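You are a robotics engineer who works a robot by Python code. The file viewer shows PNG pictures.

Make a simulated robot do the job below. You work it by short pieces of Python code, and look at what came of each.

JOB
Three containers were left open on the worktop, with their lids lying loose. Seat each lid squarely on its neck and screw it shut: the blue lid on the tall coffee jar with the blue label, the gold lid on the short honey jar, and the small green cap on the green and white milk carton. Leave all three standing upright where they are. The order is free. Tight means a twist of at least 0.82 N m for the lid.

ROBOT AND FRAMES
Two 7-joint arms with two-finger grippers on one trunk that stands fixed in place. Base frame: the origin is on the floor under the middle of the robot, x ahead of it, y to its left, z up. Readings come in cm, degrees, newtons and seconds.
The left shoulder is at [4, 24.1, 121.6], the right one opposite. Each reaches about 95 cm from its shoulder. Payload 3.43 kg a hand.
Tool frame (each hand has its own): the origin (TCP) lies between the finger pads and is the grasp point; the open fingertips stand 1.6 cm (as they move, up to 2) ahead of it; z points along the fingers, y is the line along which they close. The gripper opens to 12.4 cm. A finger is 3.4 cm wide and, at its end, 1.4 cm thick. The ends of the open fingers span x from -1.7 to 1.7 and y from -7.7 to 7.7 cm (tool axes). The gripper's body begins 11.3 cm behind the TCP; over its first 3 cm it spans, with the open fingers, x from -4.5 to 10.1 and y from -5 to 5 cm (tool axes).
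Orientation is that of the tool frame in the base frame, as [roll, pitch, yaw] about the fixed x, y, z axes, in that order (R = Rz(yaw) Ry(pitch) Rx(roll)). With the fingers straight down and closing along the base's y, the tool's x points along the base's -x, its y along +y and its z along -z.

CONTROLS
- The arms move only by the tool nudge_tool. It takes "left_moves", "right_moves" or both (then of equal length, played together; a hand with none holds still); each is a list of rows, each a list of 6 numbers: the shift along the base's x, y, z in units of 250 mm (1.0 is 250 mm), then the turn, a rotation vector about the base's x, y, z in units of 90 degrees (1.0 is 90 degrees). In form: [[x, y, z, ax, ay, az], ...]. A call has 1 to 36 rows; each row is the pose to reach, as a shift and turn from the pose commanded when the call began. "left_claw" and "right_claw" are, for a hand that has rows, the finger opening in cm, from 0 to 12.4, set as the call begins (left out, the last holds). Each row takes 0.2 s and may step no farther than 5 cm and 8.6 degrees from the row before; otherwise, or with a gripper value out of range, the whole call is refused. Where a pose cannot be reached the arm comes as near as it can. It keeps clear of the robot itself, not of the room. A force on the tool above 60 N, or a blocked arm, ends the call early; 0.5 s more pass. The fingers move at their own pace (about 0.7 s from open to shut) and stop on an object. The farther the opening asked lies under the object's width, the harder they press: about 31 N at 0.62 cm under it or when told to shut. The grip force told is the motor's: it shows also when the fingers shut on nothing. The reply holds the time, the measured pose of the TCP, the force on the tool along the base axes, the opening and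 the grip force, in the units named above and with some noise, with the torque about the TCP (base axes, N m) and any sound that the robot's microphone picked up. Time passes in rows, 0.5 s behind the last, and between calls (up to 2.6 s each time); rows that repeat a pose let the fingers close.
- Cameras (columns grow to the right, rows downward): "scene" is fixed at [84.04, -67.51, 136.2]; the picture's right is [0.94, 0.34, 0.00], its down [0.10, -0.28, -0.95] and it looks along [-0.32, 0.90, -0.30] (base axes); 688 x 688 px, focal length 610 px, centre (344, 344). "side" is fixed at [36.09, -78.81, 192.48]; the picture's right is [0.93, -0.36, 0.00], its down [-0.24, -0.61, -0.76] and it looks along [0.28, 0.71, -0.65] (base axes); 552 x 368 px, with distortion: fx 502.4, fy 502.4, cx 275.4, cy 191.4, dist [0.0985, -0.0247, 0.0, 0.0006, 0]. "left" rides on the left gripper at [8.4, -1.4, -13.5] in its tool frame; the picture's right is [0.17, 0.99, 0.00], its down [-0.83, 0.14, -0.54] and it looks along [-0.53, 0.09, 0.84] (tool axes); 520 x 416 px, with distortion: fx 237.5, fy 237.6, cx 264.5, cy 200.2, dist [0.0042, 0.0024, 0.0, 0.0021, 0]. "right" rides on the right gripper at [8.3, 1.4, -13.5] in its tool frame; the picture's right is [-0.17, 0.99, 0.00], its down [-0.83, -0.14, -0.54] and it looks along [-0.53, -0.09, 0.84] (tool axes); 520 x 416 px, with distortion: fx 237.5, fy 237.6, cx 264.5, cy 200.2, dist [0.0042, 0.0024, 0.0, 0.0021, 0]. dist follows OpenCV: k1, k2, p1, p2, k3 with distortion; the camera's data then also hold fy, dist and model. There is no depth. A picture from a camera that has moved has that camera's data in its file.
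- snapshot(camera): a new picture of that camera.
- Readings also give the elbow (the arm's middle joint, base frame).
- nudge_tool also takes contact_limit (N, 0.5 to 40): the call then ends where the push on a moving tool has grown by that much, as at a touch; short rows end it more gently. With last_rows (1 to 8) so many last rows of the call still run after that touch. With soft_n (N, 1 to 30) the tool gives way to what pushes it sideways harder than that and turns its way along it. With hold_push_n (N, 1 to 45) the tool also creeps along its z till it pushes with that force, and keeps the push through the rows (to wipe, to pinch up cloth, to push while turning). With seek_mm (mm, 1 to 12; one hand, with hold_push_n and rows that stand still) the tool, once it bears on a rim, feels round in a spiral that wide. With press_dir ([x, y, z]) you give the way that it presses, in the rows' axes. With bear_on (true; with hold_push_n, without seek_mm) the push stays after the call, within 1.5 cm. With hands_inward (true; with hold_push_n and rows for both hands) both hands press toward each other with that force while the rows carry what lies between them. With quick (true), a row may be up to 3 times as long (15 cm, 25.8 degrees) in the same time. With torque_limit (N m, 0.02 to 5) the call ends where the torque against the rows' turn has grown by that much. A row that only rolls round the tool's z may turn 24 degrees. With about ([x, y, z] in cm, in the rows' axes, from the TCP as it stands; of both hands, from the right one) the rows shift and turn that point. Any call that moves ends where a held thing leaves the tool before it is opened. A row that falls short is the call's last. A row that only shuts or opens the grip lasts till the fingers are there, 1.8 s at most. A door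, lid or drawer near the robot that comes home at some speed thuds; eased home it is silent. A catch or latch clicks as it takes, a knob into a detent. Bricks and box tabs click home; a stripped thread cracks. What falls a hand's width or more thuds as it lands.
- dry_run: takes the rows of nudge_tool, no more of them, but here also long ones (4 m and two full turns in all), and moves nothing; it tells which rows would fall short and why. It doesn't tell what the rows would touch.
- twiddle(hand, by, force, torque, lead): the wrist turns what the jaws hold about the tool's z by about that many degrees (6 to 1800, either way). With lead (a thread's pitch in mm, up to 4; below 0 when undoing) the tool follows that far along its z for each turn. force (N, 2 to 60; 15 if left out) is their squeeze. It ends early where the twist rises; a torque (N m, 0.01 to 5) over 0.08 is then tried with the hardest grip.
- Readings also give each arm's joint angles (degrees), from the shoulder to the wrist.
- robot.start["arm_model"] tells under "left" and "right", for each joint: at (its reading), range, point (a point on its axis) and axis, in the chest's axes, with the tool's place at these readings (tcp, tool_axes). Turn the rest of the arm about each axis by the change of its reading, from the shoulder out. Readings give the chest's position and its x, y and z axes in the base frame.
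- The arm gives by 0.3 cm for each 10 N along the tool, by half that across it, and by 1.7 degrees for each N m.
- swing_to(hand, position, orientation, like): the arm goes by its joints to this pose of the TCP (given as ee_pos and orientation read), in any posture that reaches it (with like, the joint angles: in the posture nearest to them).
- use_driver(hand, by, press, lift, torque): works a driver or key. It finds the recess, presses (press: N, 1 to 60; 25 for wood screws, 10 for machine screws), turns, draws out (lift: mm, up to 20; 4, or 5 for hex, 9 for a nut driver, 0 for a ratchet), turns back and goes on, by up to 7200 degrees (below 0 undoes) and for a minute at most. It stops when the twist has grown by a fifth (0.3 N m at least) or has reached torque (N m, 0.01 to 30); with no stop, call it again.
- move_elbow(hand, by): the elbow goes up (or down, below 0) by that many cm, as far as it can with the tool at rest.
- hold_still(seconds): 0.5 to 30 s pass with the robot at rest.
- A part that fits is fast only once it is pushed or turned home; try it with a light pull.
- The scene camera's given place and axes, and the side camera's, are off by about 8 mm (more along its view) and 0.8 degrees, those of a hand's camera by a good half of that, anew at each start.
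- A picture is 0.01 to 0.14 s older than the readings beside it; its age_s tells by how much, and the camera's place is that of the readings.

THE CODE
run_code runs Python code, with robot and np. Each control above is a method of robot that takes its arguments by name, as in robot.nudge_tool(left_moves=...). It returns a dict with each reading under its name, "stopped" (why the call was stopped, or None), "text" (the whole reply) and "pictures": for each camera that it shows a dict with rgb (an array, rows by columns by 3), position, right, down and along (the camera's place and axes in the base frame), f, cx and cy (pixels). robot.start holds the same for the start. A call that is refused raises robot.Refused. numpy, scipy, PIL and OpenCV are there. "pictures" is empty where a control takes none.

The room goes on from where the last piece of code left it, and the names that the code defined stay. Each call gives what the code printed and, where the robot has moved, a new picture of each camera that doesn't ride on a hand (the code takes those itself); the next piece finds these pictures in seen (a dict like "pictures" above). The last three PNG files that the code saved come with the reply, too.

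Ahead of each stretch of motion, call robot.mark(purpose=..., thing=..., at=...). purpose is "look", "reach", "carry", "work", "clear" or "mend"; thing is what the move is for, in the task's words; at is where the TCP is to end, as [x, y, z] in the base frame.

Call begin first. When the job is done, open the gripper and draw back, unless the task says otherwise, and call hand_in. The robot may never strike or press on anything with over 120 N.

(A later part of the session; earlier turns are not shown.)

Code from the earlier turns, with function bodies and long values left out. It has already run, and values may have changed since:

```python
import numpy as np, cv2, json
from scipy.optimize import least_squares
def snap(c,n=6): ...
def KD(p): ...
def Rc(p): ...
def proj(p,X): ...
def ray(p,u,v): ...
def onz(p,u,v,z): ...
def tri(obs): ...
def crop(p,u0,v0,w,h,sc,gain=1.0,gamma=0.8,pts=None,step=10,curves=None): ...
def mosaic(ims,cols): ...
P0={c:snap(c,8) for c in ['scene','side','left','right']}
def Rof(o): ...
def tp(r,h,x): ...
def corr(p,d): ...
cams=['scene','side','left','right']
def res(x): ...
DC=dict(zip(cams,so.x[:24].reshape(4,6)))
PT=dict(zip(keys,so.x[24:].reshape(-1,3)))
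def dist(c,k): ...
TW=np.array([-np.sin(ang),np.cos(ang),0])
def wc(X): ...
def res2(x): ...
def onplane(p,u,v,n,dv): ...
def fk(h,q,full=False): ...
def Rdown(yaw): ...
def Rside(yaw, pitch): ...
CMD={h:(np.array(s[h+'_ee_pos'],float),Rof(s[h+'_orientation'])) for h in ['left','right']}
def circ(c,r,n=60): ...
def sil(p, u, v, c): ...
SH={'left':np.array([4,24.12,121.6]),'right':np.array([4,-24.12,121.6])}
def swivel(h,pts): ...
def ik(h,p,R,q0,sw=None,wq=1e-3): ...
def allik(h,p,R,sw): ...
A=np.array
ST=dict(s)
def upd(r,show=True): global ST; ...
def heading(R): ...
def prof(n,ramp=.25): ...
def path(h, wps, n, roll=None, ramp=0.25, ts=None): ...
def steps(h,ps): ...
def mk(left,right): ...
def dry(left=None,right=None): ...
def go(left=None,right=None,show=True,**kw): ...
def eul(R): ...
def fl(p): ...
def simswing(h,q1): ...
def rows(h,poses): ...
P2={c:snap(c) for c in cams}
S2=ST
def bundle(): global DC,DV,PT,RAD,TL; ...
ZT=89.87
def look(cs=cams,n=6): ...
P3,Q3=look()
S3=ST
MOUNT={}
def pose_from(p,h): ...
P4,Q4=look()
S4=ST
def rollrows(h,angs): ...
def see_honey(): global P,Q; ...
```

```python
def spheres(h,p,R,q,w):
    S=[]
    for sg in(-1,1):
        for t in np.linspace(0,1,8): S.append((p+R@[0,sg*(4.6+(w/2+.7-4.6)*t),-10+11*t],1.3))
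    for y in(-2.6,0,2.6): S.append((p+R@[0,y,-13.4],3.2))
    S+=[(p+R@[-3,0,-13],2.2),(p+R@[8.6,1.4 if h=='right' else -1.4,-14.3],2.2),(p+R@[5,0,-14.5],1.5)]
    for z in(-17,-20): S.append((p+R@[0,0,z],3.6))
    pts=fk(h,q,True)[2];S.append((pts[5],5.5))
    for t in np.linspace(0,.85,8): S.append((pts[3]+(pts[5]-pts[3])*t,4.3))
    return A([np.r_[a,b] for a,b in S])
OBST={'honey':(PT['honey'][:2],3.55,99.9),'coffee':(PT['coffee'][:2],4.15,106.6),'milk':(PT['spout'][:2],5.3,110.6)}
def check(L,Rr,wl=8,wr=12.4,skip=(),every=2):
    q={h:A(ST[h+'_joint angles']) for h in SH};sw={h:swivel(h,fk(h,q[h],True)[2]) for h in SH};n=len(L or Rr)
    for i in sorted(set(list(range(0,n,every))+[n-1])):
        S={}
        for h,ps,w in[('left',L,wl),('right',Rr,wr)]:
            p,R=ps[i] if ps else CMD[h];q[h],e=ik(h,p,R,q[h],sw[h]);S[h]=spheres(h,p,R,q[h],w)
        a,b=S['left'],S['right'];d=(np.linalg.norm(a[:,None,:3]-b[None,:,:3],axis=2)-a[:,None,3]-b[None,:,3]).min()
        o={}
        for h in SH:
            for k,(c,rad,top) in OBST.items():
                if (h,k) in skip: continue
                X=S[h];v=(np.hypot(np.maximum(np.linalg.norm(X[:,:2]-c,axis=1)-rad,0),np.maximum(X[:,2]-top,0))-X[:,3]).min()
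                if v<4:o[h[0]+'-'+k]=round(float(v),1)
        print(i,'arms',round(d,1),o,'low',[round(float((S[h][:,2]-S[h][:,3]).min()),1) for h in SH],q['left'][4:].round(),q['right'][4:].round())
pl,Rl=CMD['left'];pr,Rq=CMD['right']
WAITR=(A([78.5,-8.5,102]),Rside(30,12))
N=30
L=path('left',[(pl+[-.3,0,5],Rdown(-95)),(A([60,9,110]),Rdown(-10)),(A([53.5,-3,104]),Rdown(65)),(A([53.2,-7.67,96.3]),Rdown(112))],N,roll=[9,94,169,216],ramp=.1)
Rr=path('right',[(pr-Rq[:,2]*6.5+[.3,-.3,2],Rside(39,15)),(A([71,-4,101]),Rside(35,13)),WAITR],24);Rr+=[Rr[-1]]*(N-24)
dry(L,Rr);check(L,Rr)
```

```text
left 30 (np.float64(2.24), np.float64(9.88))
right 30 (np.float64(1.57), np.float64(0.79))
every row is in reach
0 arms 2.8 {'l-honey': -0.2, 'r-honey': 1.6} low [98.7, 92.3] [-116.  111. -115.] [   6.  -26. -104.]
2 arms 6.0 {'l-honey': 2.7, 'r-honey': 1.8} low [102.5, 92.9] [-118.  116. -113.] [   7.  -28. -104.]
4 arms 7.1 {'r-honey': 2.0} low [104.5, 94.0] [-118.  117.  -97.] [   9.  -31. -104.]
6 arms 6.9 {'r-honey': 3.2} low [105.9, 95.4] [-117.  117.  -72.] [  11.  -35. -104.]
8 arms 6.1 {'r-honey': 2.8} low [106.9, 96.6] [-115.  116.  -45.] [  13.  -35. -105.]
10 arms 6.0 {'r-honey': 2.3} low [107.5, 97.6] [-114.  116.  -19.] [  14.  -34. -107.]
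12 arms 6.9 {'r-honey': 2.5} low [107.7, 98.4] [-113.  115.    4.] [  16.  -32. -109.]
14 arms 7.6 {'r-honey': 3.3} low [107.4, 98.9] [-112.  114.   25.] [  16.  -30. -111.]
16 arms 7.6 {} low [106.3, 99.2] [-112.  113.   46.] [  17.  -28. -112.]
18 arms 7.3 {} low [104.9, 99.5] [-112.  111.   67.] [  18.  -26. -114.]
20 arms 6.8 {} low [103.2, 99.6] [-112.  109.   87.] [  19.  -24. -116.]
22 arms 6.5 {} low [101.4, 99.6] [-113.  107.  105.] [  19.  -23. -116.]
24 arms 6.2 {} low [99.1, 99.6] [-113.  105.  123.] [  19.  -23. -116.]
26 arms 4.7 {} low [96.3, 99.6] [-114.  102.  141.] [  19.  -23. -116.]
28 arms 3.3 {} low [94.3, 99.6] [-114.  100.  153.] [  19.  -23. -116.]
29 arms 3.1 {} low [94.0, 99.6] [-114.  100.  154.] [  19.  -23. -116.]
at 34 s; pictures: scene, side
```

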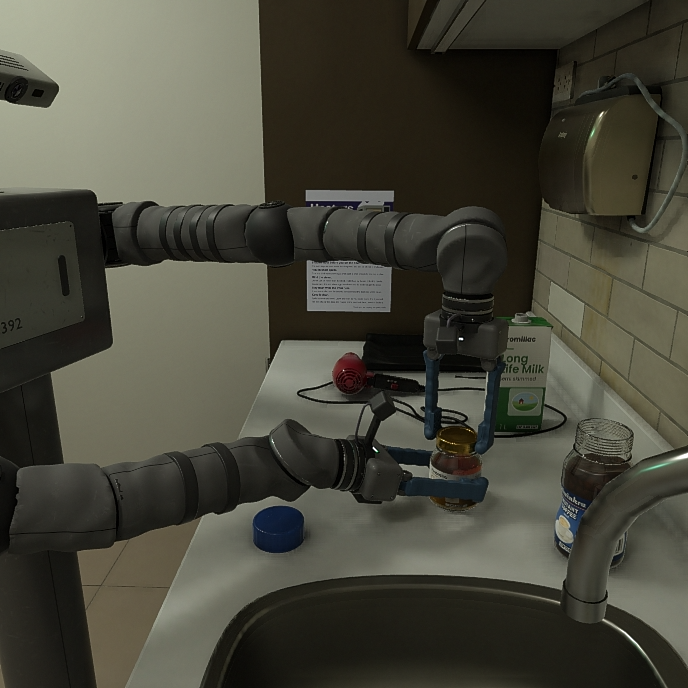

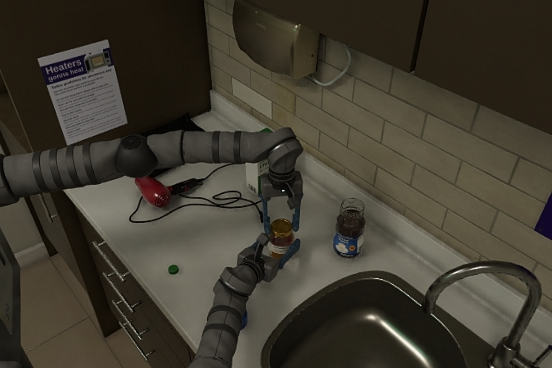

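```python
robot.mark(purpose='clear',thing='honey jar',at=fl(CMD['left'][0]))
r=go([CMD['left']],[CMD['right']],left_claw=8.4,right_claw=12.4,show=False)
print(r['left_width'],r['right_width'],r['stopped'])
def go(left=None,right=None,show=True,sync=False,**kw):
    old=dict(CMD);r=upd(robot.nudge_tool(**mk(left,right),**kw),show)
    if not r['stopped'] and 'hold_push_n' not in kw and not sync:
        for h,ps in[('left',left),('right',right)]: CMD[h]=ps[-1] if ps else old[h]
    return r
pl,Rl=CMD['left'];pr,Rq=CMD['right'];h0=heading(Rl)
WAITR=(A([78.5,-9.8,102]),Rside(30,12));N=36
L=path('left',[(pl+[-.3,0,5],Rdown(-95)),(A([60,9,109]),Rdown(-10)),(A([53.5,-3,104]),Rdown(65)),(A([53.2,-7.67,96.0]),Rdown(112))],N,roll=[-95-h0,-10-h0,65-h0,112-h0],ramp=.1)
Rr=path('right',[(pr-Rq[:,2]*7+[0,0,2],Rside(39,15)),(A([71,-5,101.5]),Rside(35,13)),WAITR],28);Rr+=[Rr[-1]]*(N-28)
print(steps('left',L))
robot.mark(purpose='reach',thing='blue lid',at=[53.2,-7.7,92.6])
r=go(L,Rr)
P7,Q7=look();S7=ST
crop(P7['left'],170,100,200,150,7,1.5,pts=proj(Q7['left'],np.vstack([circ(PT['blue']-[0,0,.1],3.17),circ(np.r_[PT['blue'][:2],ZT],3.17)]))).save('a.png')
print(pose_from(P7['left'],'left')[0])
```

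```text
8.42 12.4 None
(np.float64(1.73), np.float64(8.26))
time: 43.1
left_ee_pos: [53.17, -7.79, 95.91]
left_orientation: [-180.0, -0.1, 112.3]
left_contact_force: [-0.1, 1.0, 0.3]
left_wrist_torque: [0.01, 0.0, 0.01]
left_width: 8.42
left_grip_force: 0.1
left_joint angles: [80.2, 2.7, -78.0, 77.2, -144.8, 122.8, 142.2]
left_elbow: [40.31, 22.61, 115.72]
right_ee_pos: [78.51, -9.69, 102.0]
right_orientation: [179.3, -77.9, 30.8]
right_contact_force: [-0.6, -0.4, -1.1]
right_wrist_torque: [0.01, 0.02, 0.0]
right_width: 12.4
right_grip_force: 0.1
right_joint angles: [70.2, 37.5, -82.6, 85.1, 11.0, -20.9, -103.0]
right_elbow: [33.11, -44.12, 111.58]
left joints allow a turn about the tool's z of: [330.0, -40.0]
right joints allow a turn about the tool's z of: [300.0, -160.0]
[53.21978571 -7.43454173 95.84351704]
at 43 s; pictures: scene, side, a.png
```

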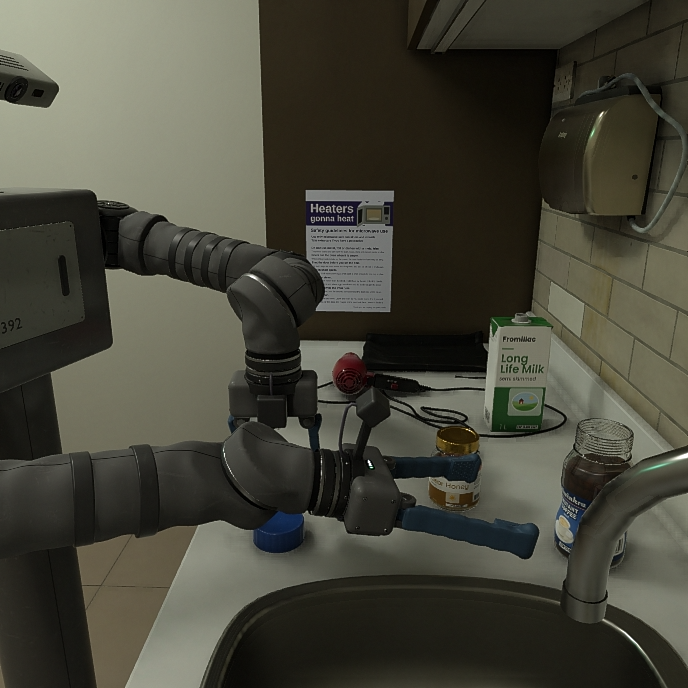

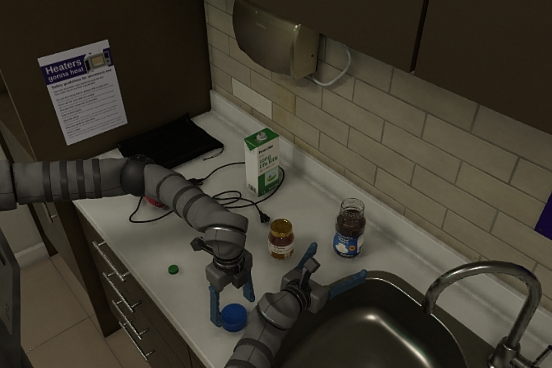

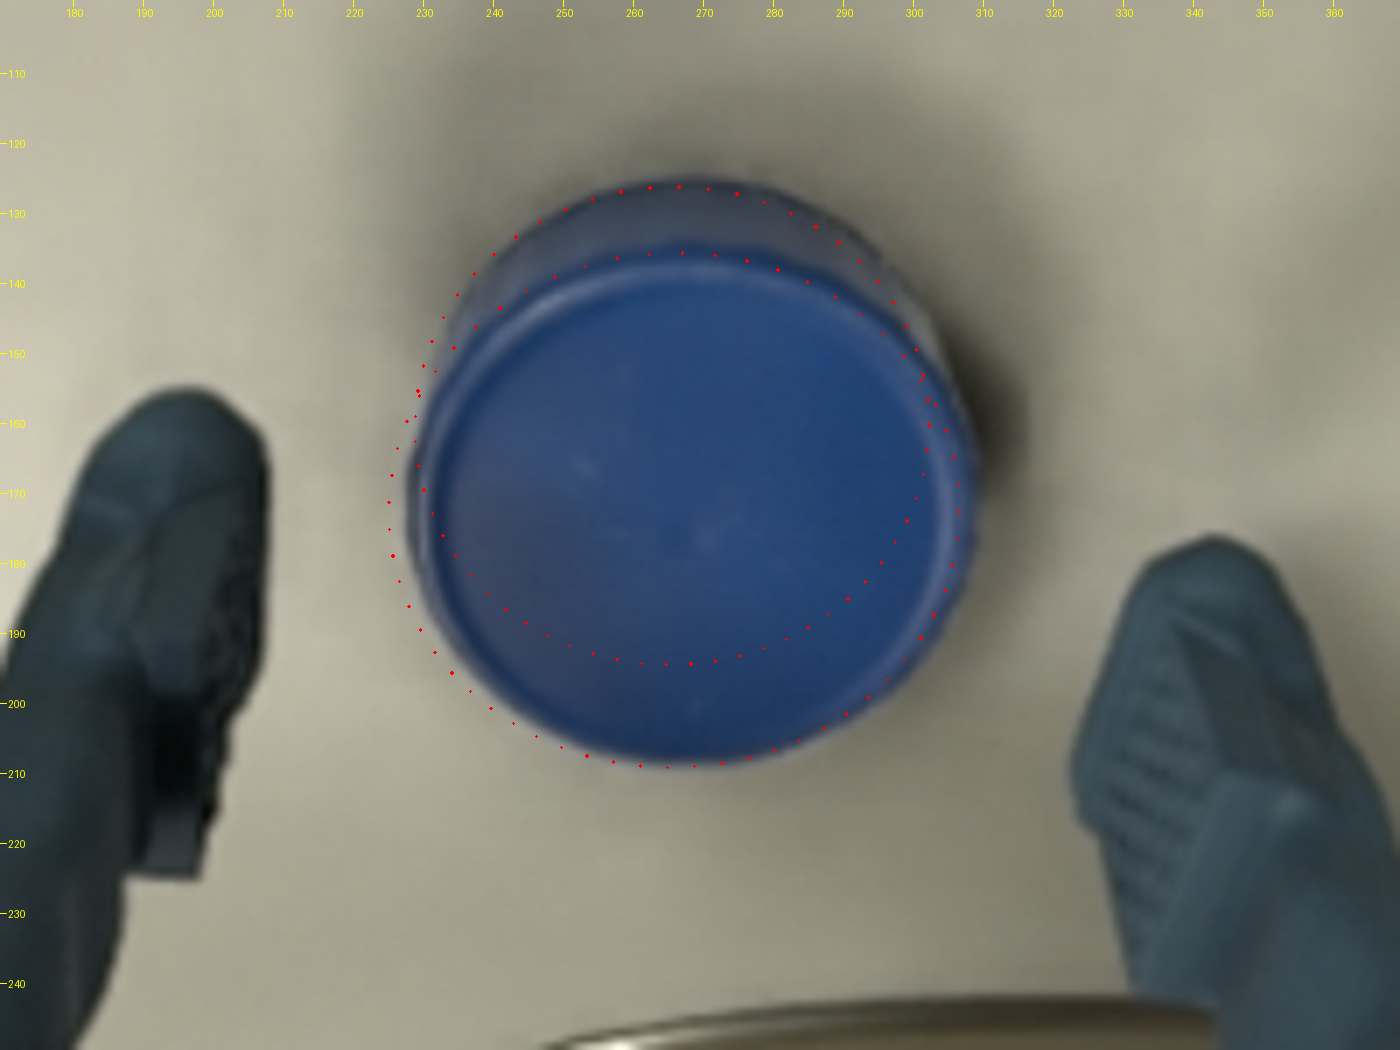

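```python
def camat(h,p,R):
    q=dict(P0[h]);q['position']=p+R@MOUNT[h][0];q['right'],q['down'],q['along']=(R@MOUNT[h][1]).T;return corr(q,DC[h])
def meas(h,S=None):
    S=S or ST;return A(S[h+'_ee_pos'],float),Rof(S[h+'_orientation'])
def look(cs=cams,n=6):
    P={c:snap(c,n) for c in cs};return P,{c:(camat(c,*meas(c)) if c in SH else corr(P[c],DC[c])) for c in P}
def fitc(q,uvs,z,r=None):
    X=A([onz(q,*uv,z)[:2] for uv in uvs])
    so=least_squares(lambda x:np.linalg.norm(X-x[:2],axis=1)-(r or x[2]),np.r_[X.mean(0),2.]);return so.x.round(2),np.abs(so.fun).max().round(3)
qc=camat('left',*meas('left'))
uvs=[(227.4,172),(238,198),(267,209),(297,197),(309.2,173)]
b,_=fitc(qc,uvs,92.3);print(b,_,fitc(qc,uvs,92.3,3.17),onz(qc,267.7,176.2,92.4),fitc(qc,[(268,124.8),(249,129.8),(287,130.5)],ZT,3.17))
b=fitc(qc,uvs,92.3,3.17)[0]
tgt=A([b[0],b[1],92.45]);print(tgt)
r=go(path('left',[(tgt,Rdown(112))],6))
P8,Q8=look(['left']);S8=ST;c=meas('left')[0]
crop(P8['left'],170,110,200,150,7,1.5,pts=proj(Q8['left'],np.vstack([circ([c[0],c[1],92.3],3.17),circ([c[0],c[1],ZT],3.17)]))).save('a.png')
```

```text
[53.24 -7.95  3.18] 0.048 (array([53.25, -7.97,  2.  ]), np.float64(0.05)) [53.23813243 -7.96681535 92.4       ] (array([53.18, -7.91,  2.  ]), np.float64(0.019))
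[53.25 -7.97 92.45]
time: 44.8
left_ee_pos: [53.35, -8.07, 92.4]
left_orientation: [-180.0, -0.1, 112.3]
left_contact_force: [-0.3, -0.7, -0.5]
left_wrist_torque: [0.03, -0.01, 0.02]
left_width: 8.42
left_grip_force: 0.2
left_joint angles: [77.0, 1.9, -78.9, 75.4, -146.0, 119.6, 142.9]
left_elbow: [39.92, 22.52, 114.02]
right_ee_pos: [78.52, -9.69, 102.01]
right_orientation: [179.3, -77.9, 30.8]
right_contact_force: [-0.2, -0.3, -0.7]
right_wrist_torque: [0.02, 0.04, 0.02]
right_width: 12.4
right_grip_force: 0.1
right_joint angles: [70.2, 37.5, -82.6, 85.1, 11.0, -20.9, -103.0]
right_elbow: [33.11, -44.12, 111.58]
left joints allow a turn about the tool's z of: [160.0, -40.0]
at 45 s; pictures: scene, side, a.png
```

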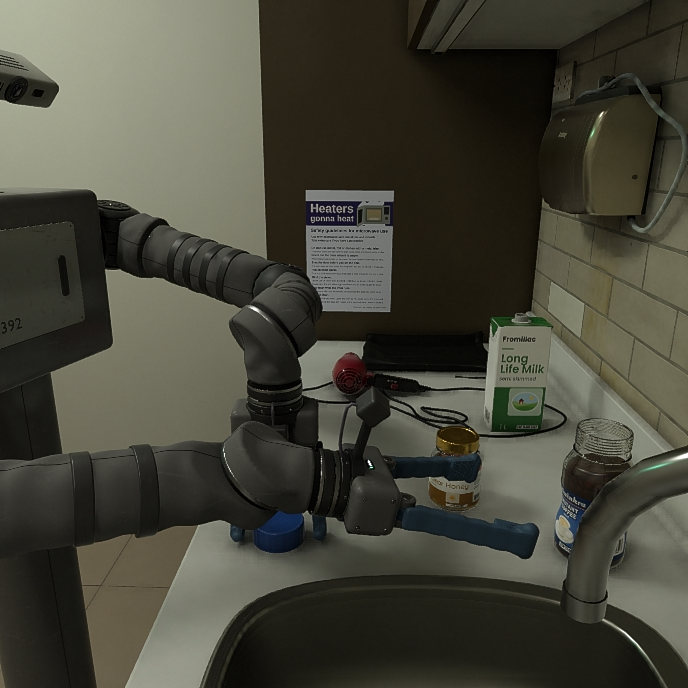

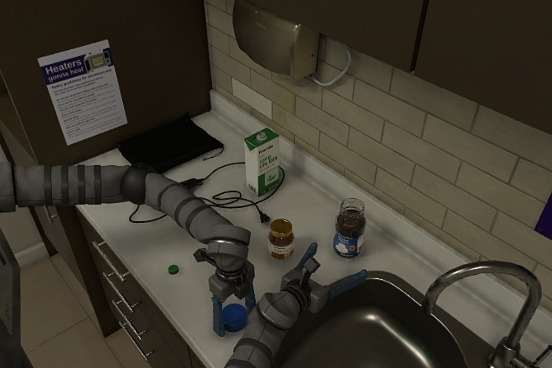

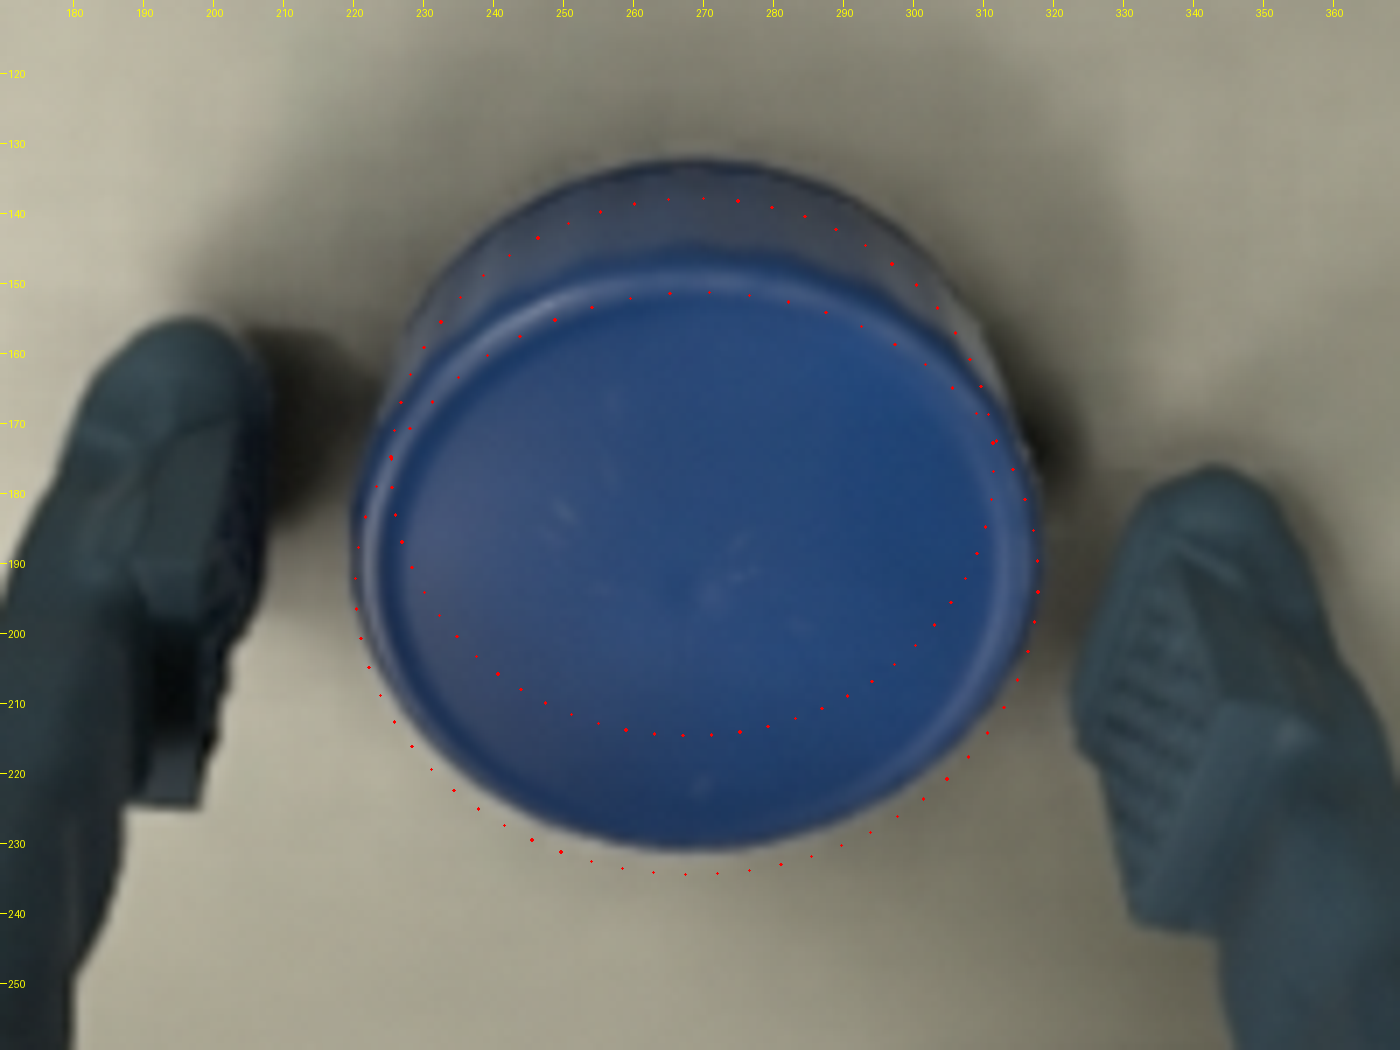

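```python
uv8=[(219.3,188),(232,217.5),(268,231.2),(304,217.5),(318.5,188)]
for Pp,S,u,g in [(P7,S7,uvs,(267.7,176.2)),(P8,S8,uv8,(268,194))]:
    q=corr(Pp['left'],DC['left']);q2=camat('left',*meas('left',S))
    pf=pose_from(Pp['left'],'left')
    print('given',fitc(q,u,92.3,3.17)[0],onz(q,*g,92.4).round(2),'reading',fitc(q2,u,92.3,3.17)[0],'tcp cam',pf[0].round(2),np.round(eul(pf[1]),2),'read',S['left_ee_pos'],S['left_orientation'],'fk',fk('left',S['left_joint angles'])[0].round(2))
for Pp,S,g in [(P2,S2,(269.6,165.9)),(P3,S3,(264.2,194.0)),(P4,S4,(269.3,192.0))]:
    print(onz(corr(Pp['left'],DC['left']),*g,91.19).round(2),onz(camat('left',*meas('left',S)),*g,91.19).round(2))
```

```text
given [53.29 -7.56  2.  ] [53.28 -7.57 92.4 ] reading [53.25 -7.97  2.  ] tcp cam [53.22 -7.43 95.84] [179.79  -0.18 112.15] read [53.17, -7.79, 95.91] [-180.0, -0.1, 112.3] fk [53.13 -7.7  95.97]
given [53.23 -7.58  2.  ] [53.19 -7.6  92.4 ] reading [53.16 -7.81  2.  ] tcp cam [53.42 -7.85 92.39] [ 1.7984e+02 -1.6000e-01  1.1218e+02] read [53.35, -8.07, 92.4] [-180.0, -0.1, 112.3] fk [53.35 -8.1  92.52]
[47.61  3.16 91.19] [47.41  3.07 91.19]
[47.6   3.08 91.19] [47.55  3.01 91.19]
[47.5   3.11 91.19] [47.47  3.01 91.19]
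at 45 s; pictures: none, as the robot has not moved
```

```python
def look(cs=cams,n=6):
    P={c:snap(c,n) for c in cs};return P,{c:corr(P[c],DC[c]) for c in P}
p,R=CMD['left']
r=go([(p+[-.15,.27,0],R)],show=False);print(r['left_ee_pos'])
P8,Q8=look(['left']);S8=ST;c=pose_from(P8['left'],'left')[0];print(c)
crop(P8['left'],190,115,160,130,6,1.5,pts=proj(Q8['left'],np.vstack([circ([c[0],c[1],92.3],3.17),circ([c[0],c[1],ZT],3.17)]))).save('a.png')
```

```text
[53.22, -7.81, 92.33]
[53.26905957 -7.62343133 92.41930932]
at 45 s; pictures: scene, side, a.png
```

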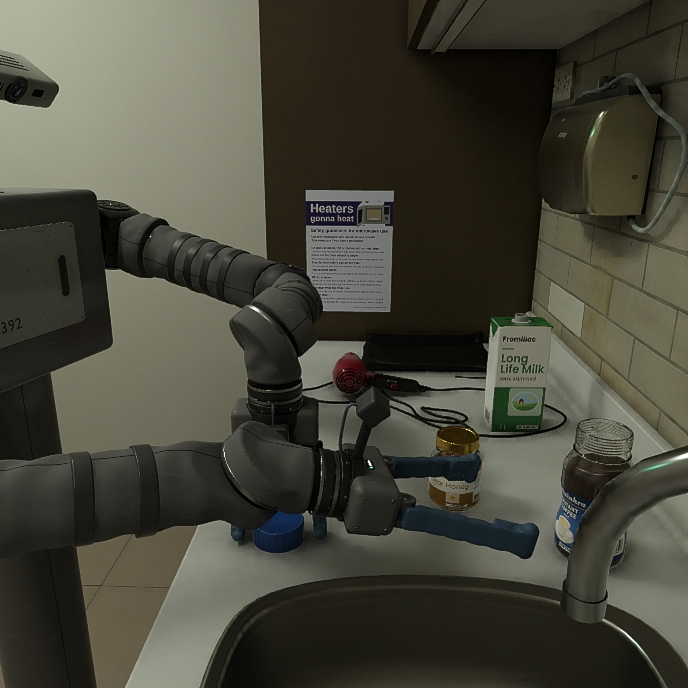

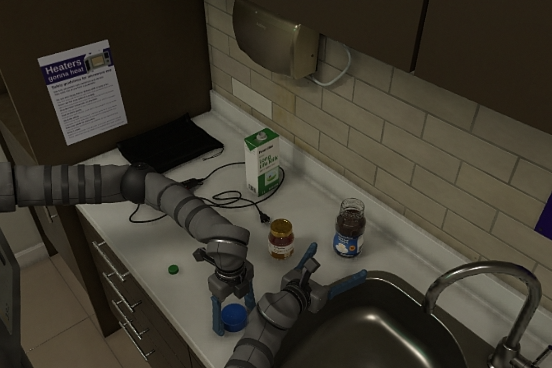

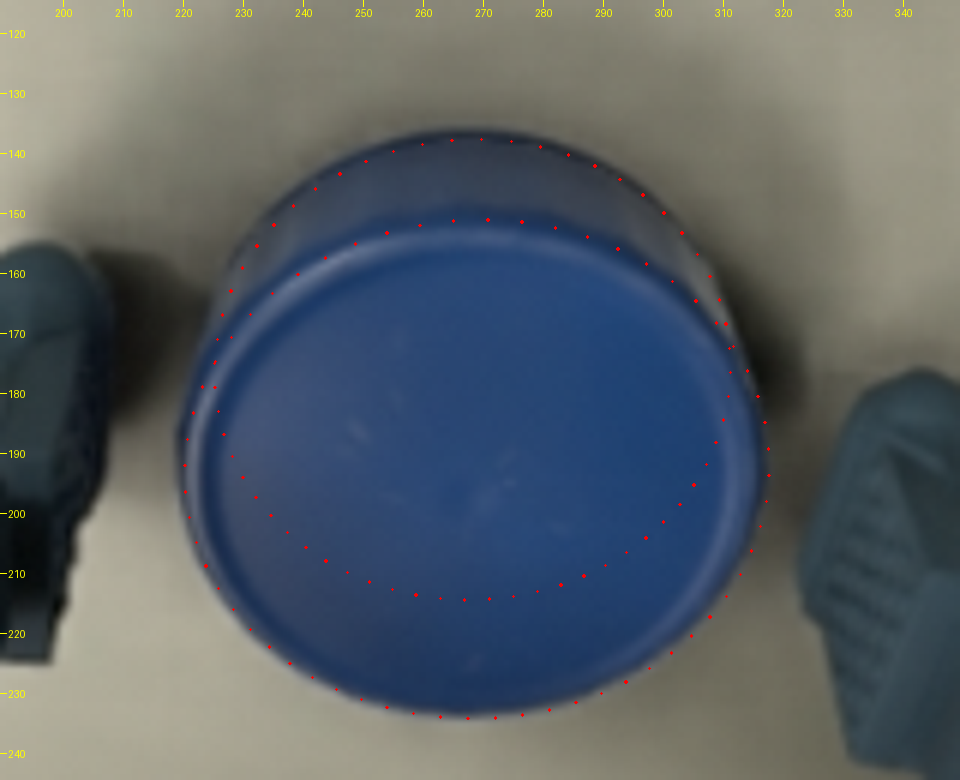

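```python
r=go([CMD['left']],left_claw=0,show=False);print(r['left_width'],r['left_grip_force'],r['left_ee_pos'],r['left_mean force'])
RC=Rside(22,12);GC=A([PT['coffee'][0],PT['coffee'][1],99.0])+RC[:,2]*.3
pl,Rl=CMD['left']
N=18
L=path('left',[(pl+[0,1,6],Rdown(114)),(A([57.5,5,111]),Rdown(138))],14);L+=[L[-1]]*(N-14)
Rr=path('right',[(GC-RC[:,2]*8.5+[0,0,.3],Rside(24,12)),(GC,RC)],N,ramp=.35)
dry(L,Rr);check(L,Rr,wl=6.3)
```

```text
6.47 30.9 [53.2, -7.8, 92.32] [0.08, 0.17, -0.14]
left 18 (np.float64(2.45), np.float64(3.8))
right 18 (np.float64(1.62), np.float64(0.91))
every row is in reach
0 arms 4.0 {} low [90.6, 99.6] [-146.  120.  143.] [  10.  -21. -102.]
2 arms 3.2 {} low [93.9, 99.6] [-146.  124.  142.] [  9. -24. -99.]
4 arms 3.7 {} low [98.3, 99.5] [-147.  130.  141.] [  7. -28. -95.]
6 arms 4.5 {'r-honey': 3.4} low [102.1, 99.2] [-147.  135.  141.] [  6. -32. -91.]
8 arms 4.1 {'r-honey': 2.5} low [105.3, 98.8] [-148.  139.  141.] [  5. -33. -88.]
10 arms 5.1 {'r-honey': 2.2, 'r-coffee': 3.0} low [107.7, 98.3] [-149.  143.  142.] [  4. -32. -87.]
12 arms 6.9 {'r-honey': 2.6, 'r-coffee': 1.3} low [108.6, 97.5] [-150.  144.  143.] [  1. -26. -87.]
14 arms 8.4 {'r-honey': 2.8, 'r-coffee': 1.0} low [108.7, 96.9] [-150.  144.  143.] [ -2. -20. -86.]
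16 arms 8.3 {'r-honey': 3.0, 'r-coffee': 1.1} low [108.7, 96.5] [-150.  144.  143.] [ -5. -15. -85.]
17 arms 8.3 {'r-honey': 3.0, 'r-coffee': 1.0} low [108.7, 96.5] [-150.  144.  143.] [ -6. -14. -85.]
at 46 s; pictures: scene, side
```

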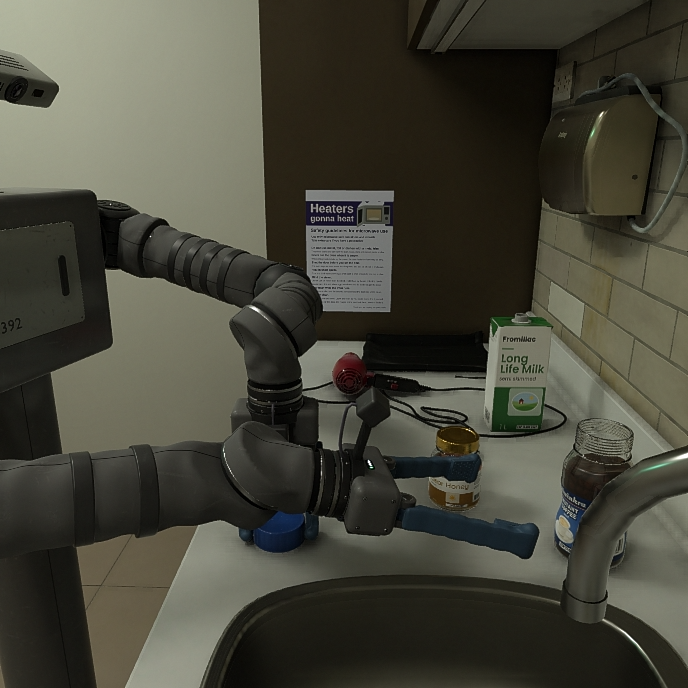

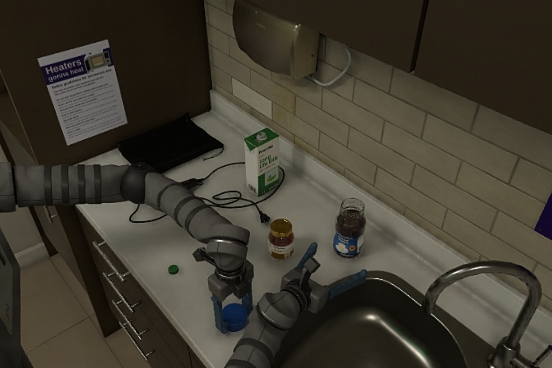

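```python
L=path('left',[(pl+[-.3,2.5,5],Rdown(114)),(A([57.5,5,111]),Rdown(138))],14);L+=[L[-1]]*(N-14)
robot.mark(purpose='reach',thing='coffee jar',at=fl(GC))
r=go(L,Rr)
P9,Q9=look();S9=ST;c=PT['coffee']
print(pose_from(P9['right'],'right')[0],GC)
pts=np.vstack([circ(c,2.96),circ([c[0],c[1],99.8],4.1)])
crop(P9['right'],100,0,320,300,4,1.5,step=20,pts=proj(Q9['right'],pts)).save('a.png')
```

```text
time: 50.5
left_ee_pos: [57.75, 4.99, 111.04]
left_orientation: [180.0, -0.3, 138.1]
left_contact_force: [-0.1, -0.5, 0.2]
left_wrist_torque: [0.0, -0.01, 0.02]
left_width: 6.47
left_grip_force: 30.7
left_joint angles: [95.3, 16.2, -75.2, 76.9, -140.2, 136.7, 148.0]
left_elbow: [39.61, 31.47, 125.34]
right_ee_pos: [89.85, 3.16, 98.75]
right_orientation: [-180.0, -78.0, 22.1]
right_contact_force: [-0.6, -0.3, -0.2]
right_wrist_torque: [-0.02, -0.03, 0.0]
right_width: 12.4
right_grip_force: 0.1
right_joint angles: [70.7, 0.7, -77.2, 34.7, -1.2, -13.3, -101.2]
right_elbow: [38.64, -21.78, 110.06]
left joints allow a turn about the tool's z of: [330.0, -30.0]
right joints allow a turn about the tool's z of: [200.0, -160.0]
[89.97593176  3.03953873 98.90935677] [89.88616715  3.10867229 98.93762649]
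at 51 s; pictures: scene, side, a.png
```

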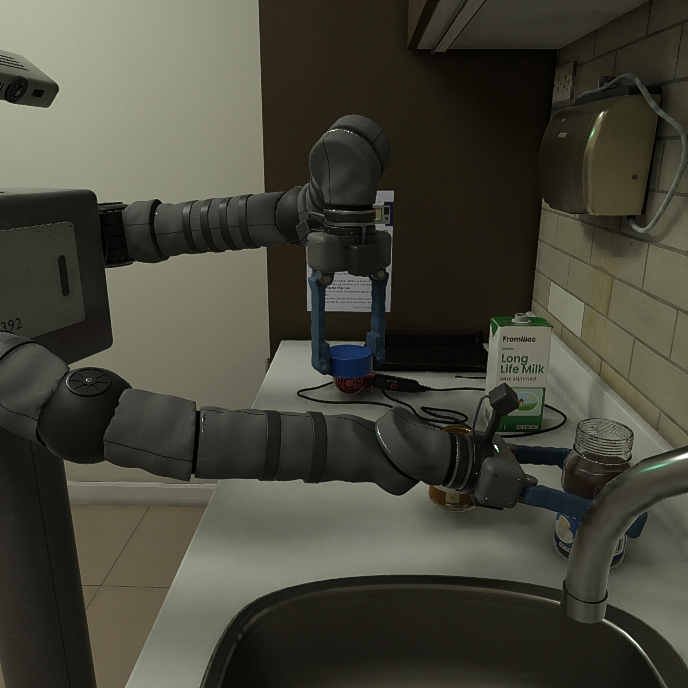

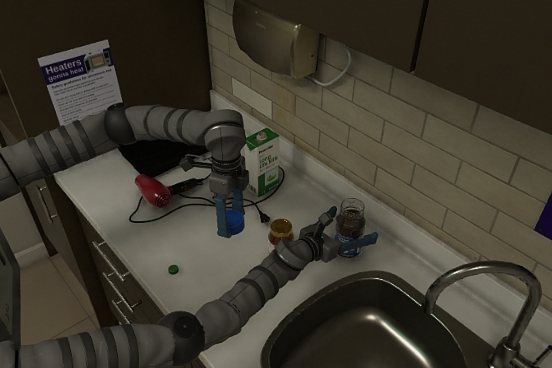

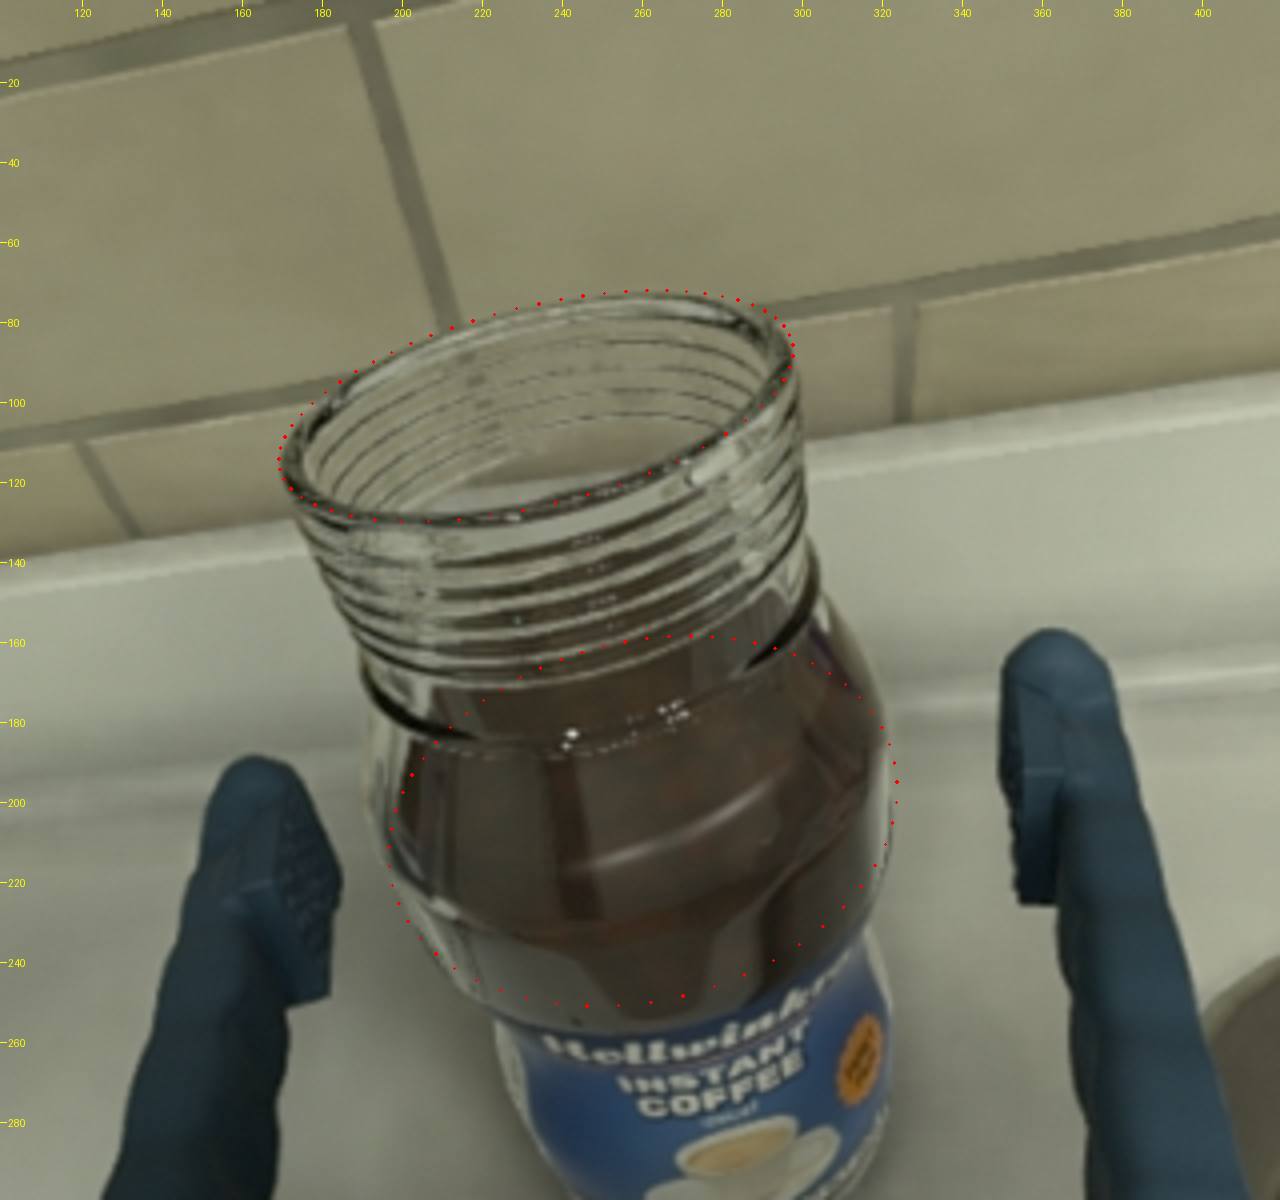

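```python
r=go(None,[CMD['right']],right_claw=0)
HOME_C=CMD['right'];HOME_Cm=meas('right')
P10,Q10=look(['right']);HOME_Cc=pose_from(P10['right'],'right');print(HOME_Cc[0])
crop(P10['right'],100,40,320,260,3,1.5,step=20,pts=proj(Q10['right'],pts)).save('a.png')
WC=A([64.0,-4.2,PT['coffee'][2]]);dW=WC-PT['coffee']
pr,Rq=CMD['right'];N=20
Rr=path('right',[(pr+dW*.02+[0,0,1.2],Rq),(pr+dW*.5+[0,0,1.6],Rq),(pr+dW*.97+[0,0,1.2],Rq),(pr+dW+[0,0,.5],Rq)],N,ramp=.3,ts=[0,.1,.5,.9,1])
L=path('left',[(A([59.5,2,112]),Rdown(140)),(WC+[0,0,4.6],Rdown(142))],N,ts=[0,.7,1])
dry(L,Rr);check(L,Rr,wl=6.3,wr=8.2,skip=[('right','coffee')])
```

```text
time: 51.9
left_ee_pos: [57.74, 5.01, 111.05]
left_orientation: [180.0, -0.3, 138.1]
left_contact_force: [-0.5, -0.1, -0.9]
left_mean force: [-0.04, -0.04, -0.03]
left_wrist_torque: [-0.01, 0.0, -0.02]
left_width: 6.47
left_grip_force: 30.3
left_joint angles: [95.3, 16.2, -75.2, 76.9, -140.2, 136.7, 148.0]
left_elbow: [39.66, 31.42, 125.53]
right_ee_pos: [89.84, 3.18, 98.77]
right_orientation: [179.6, -78.1, 22.7]
right_contact_force: [-0.6, 0.7, 2.3]
right_mean force: [-0.53, 0.65, 0.63]
right_wrist_torque: [-0.04, -0.01, -0.04]
right_width: 7.82
right_grip_force: 30.7
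right_joint angles: [70.7, 0.7, -77.2, 34.7, -1.3, -13.2, -101.2]
right_elbow: [38.64, -21.78, 110.06]
right joints allow a turn about the tool's z of: [200.0, -160.0]
[89.9559995   3.06001091 98.93386111]
left 20 (np.float64(1.75), np.float64(0.43))
right 20 (np.float64(2.81), np.float64(0.0))
every row is in reach
0 arms 8.3 {'r-honey': 3.1} low [108.7, 96.6] [-140.  136.  149.] [  -0.  -14. -102.]
2 arms 8.4 {'r-honey': 3.3} low [108.9, 97.3] [-140.  137.  148.] [   3.  -16. -104.]
4 arms 8.2 {'r-honey': 3.4} low [109.3, 97.8] [-140.  137.  148.] [   5.  -20. -103.]
6 arms 5.8 {'r-honey': 2.8} low [109.5, 98.0] [-140.  137.  148.] [   6.  -30. -100.]
8 arms 4.3 {'r-honey': 1.6} low [109.6, 98.1] [-141.  137.  147.] [  7. -41. -96.]
10 arms 5.3 {'r-honey': 0.7} low [109.7, 98.1] [-141.  137.  147.] [  7. -49. -93.]
12 arms 4.2 {'r-honey': 2.6} low [109.7, 98.0] [-142.  137.  147.] [  7. -56. -90.]
14 arms 3.8 {} low [109.4, 97.8] [-142.  136.  146.] [  7. -60. -88.]
16 arms 4.3 {} low [108.9, 97.5] [-143.  134.  143.] [  6. -62. -87.]
18 arms 4.9 {} low [108.6, 97.1] [-144.  132.  141.] [  5. -62. -87.]
19 arms 5.0 {} low [108.5, 97.0] [-144.  132.  141.] [  5. -62. -86.]
at 52 s; pictures: scene, side, a.png
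```

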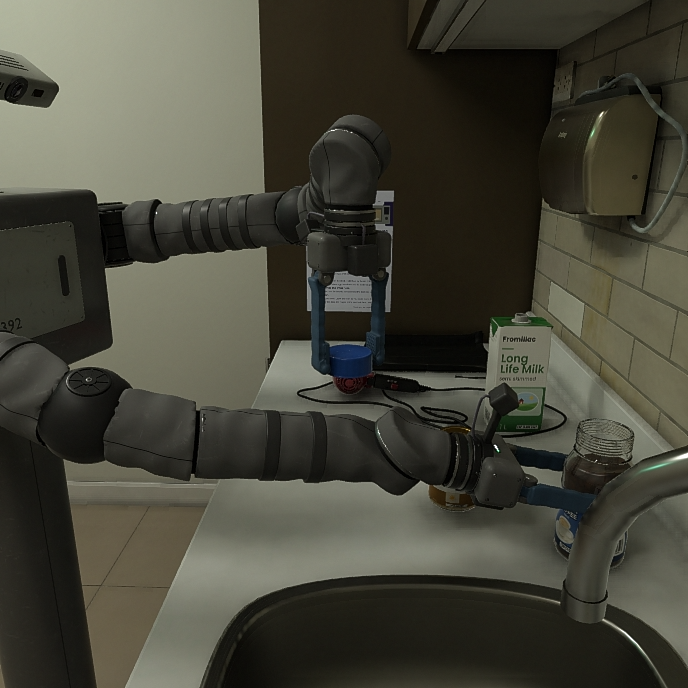

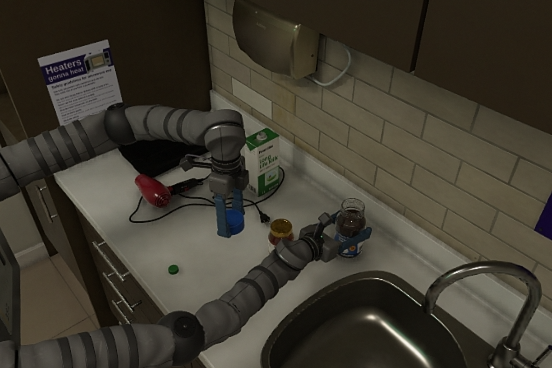

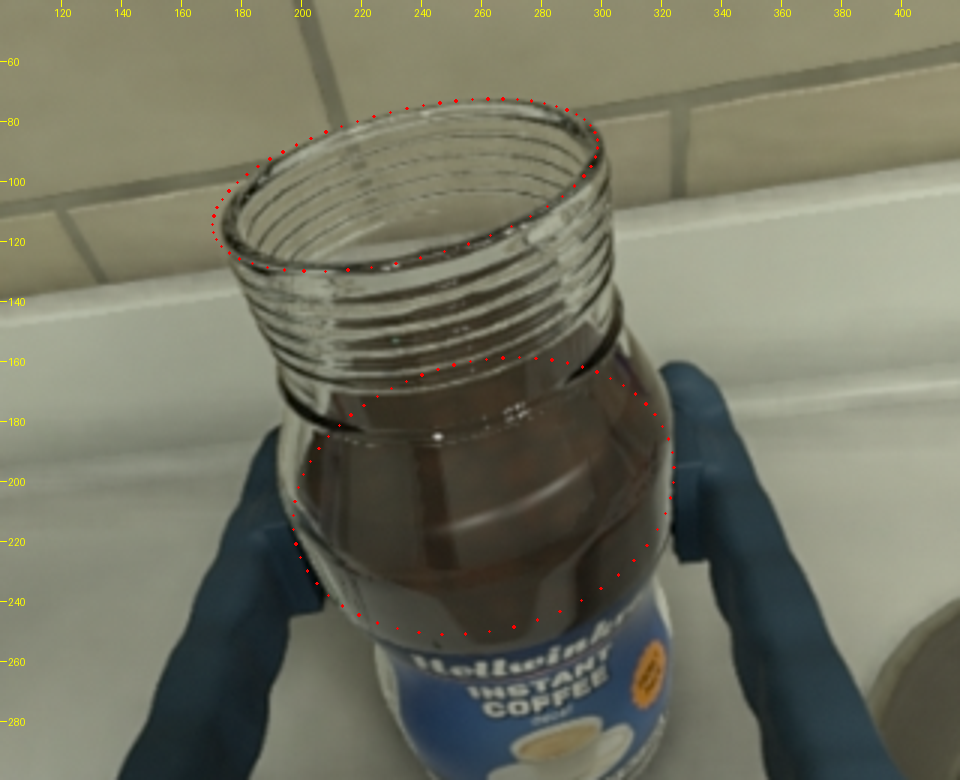

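```python
Rr=path('right',[(pr+dW*.02+[0,0,1.2],Rq),(pr+dW*.5+[0,0,1.6]-TW*2,Rq),(pr+dW*.97+[0,0,1.1]-TW*.2,Rq),(pr+dW+[0,0,.4],Rq)],N,ramp=.3,ts=[0,.1,.5,.9,1])
L=path('left',[(A([59,3,112]),Rdown(142)),(WC+[0,0,4.4],Rdown(146))],N,ts=[0,.7,1])
robot.mark(purpose='carry',thing='coffee jar',at=fl(pr+dW))
r=go(L,Rr)
if not r['stopped']:
    p,R=CMD['right'];pl,Rl=CMD['left']
    r=go([(pl-[0,0,d*1.2],Rl) for d in [.15,.3,.45,.6,.75,.9]],[(p-[0,0,d],R) for d in [.15,.3,.45,.6,.75,.9]],contact_limit=8)
P11,Q11=look();S11=ST
for h in SH: print(h,pose_from(P11[h],h)[0])
pts=np.vstack([circ(WC,2.96),circ(np.r_[WC[:2],meas('left')[0][2]-2.5],3.2)])
crop(P11['right'],120,0,240,200,6,1.5,pts=proj(Q11['right'],pts)).save('a.png')
u,v=proj(Q11['scene'],WC)[0].astype(int)
mosaic([crop(P11['scene'],u-50,v-60,100,110,8,1.5,pts=proj(Q11['scene'],pts)),crop(P11['left'],190,90,160,160,5,1.5,pts=proj(Q11['left'],pts))],2).save('b.png')
```

```text
time: 56.3
left_ee_pos: [64.19, -4.26, 110.61]
left_orientation: [179.7, 0.1, 146.2]
left_contact_force: [0.2, 0.4, -0.8]
left_wrist_torque: [0.0, -0.01, -0.02]
left_width: 6.47
left_grip_force: 31.0
left_joint angles: [98.1, -6.1, -77.1, 40.4, -141.7, 130.8, 145.5]
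left_elbow: [39.67, 17.4, 127.49]
right_ee_pos: [64.27, -3.97, 99.22]
right_orientation: [179.8, -78.0, 22.5]
right_contact_force: [-0.2, 0.2, -4.1]
right_wrist_torque: [-0.01, -0.06, -0.02]
right_width: 7.82
right_grip_force: 30.4
right_joint angles: [51.3, 36.7, -72.6, 114.3, 5.5, -60.7, -90.5]
right_elbow: [29.03, -43.58, 102.8]
left joints allow a turn about the tool's z of: [320.0, -30.0]
right joints allow a turn about the tool's z of: [180.0, -150.0]
time: 58.3
left_ee_pos: [64.24, -4.26, 109.63]
left_orientation: [179.7, 0.1, 146.2]
left_contact_force: [-0.2, -0.1, 0.4]
left_wrist_torque: [0.03, -0.02, 0.01]
left_width: 6.47
left_grip_force: 30.5
left_joint angles: [97.0, -5.6, -76.9, 41.7, -141.9, 129.9, 146.7]
left_elbow: [39.65, 17.31, 126.87]
right_ee_pos: [64.26, -3.97, 98.86]
right_orientation: [178.7, -78.0, 23.2]
right_contact_force: [-0.2, 0.5, -0.2]
right_wrist_torque: [-0.02, -0.09, 0.01]
right_width: 7.82
right_grip_force: 30.7
right_joint angles: [50.8, 36.7, -72.7, 113.9, 4.5, -60.3, -90.4]
right_elbow: [28.54, -43.46, 102.46]
left joints allow a turn about the tool's z of: [320.0, -30.0]
right joints allow a turn about the tool's z of: [180.0, -150.0]
stopped in row 6 (right hand): the force on the tool changed by as much as was asked; the commanded pose now lies on the row's line, as far along as the tool got
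left [ 64.10315816  -4.03828485 109.61259763]
right [64.35736784 -3.9924699  98.94147835]
at 58 s; pictures: scene, side, a.png, b.png
```

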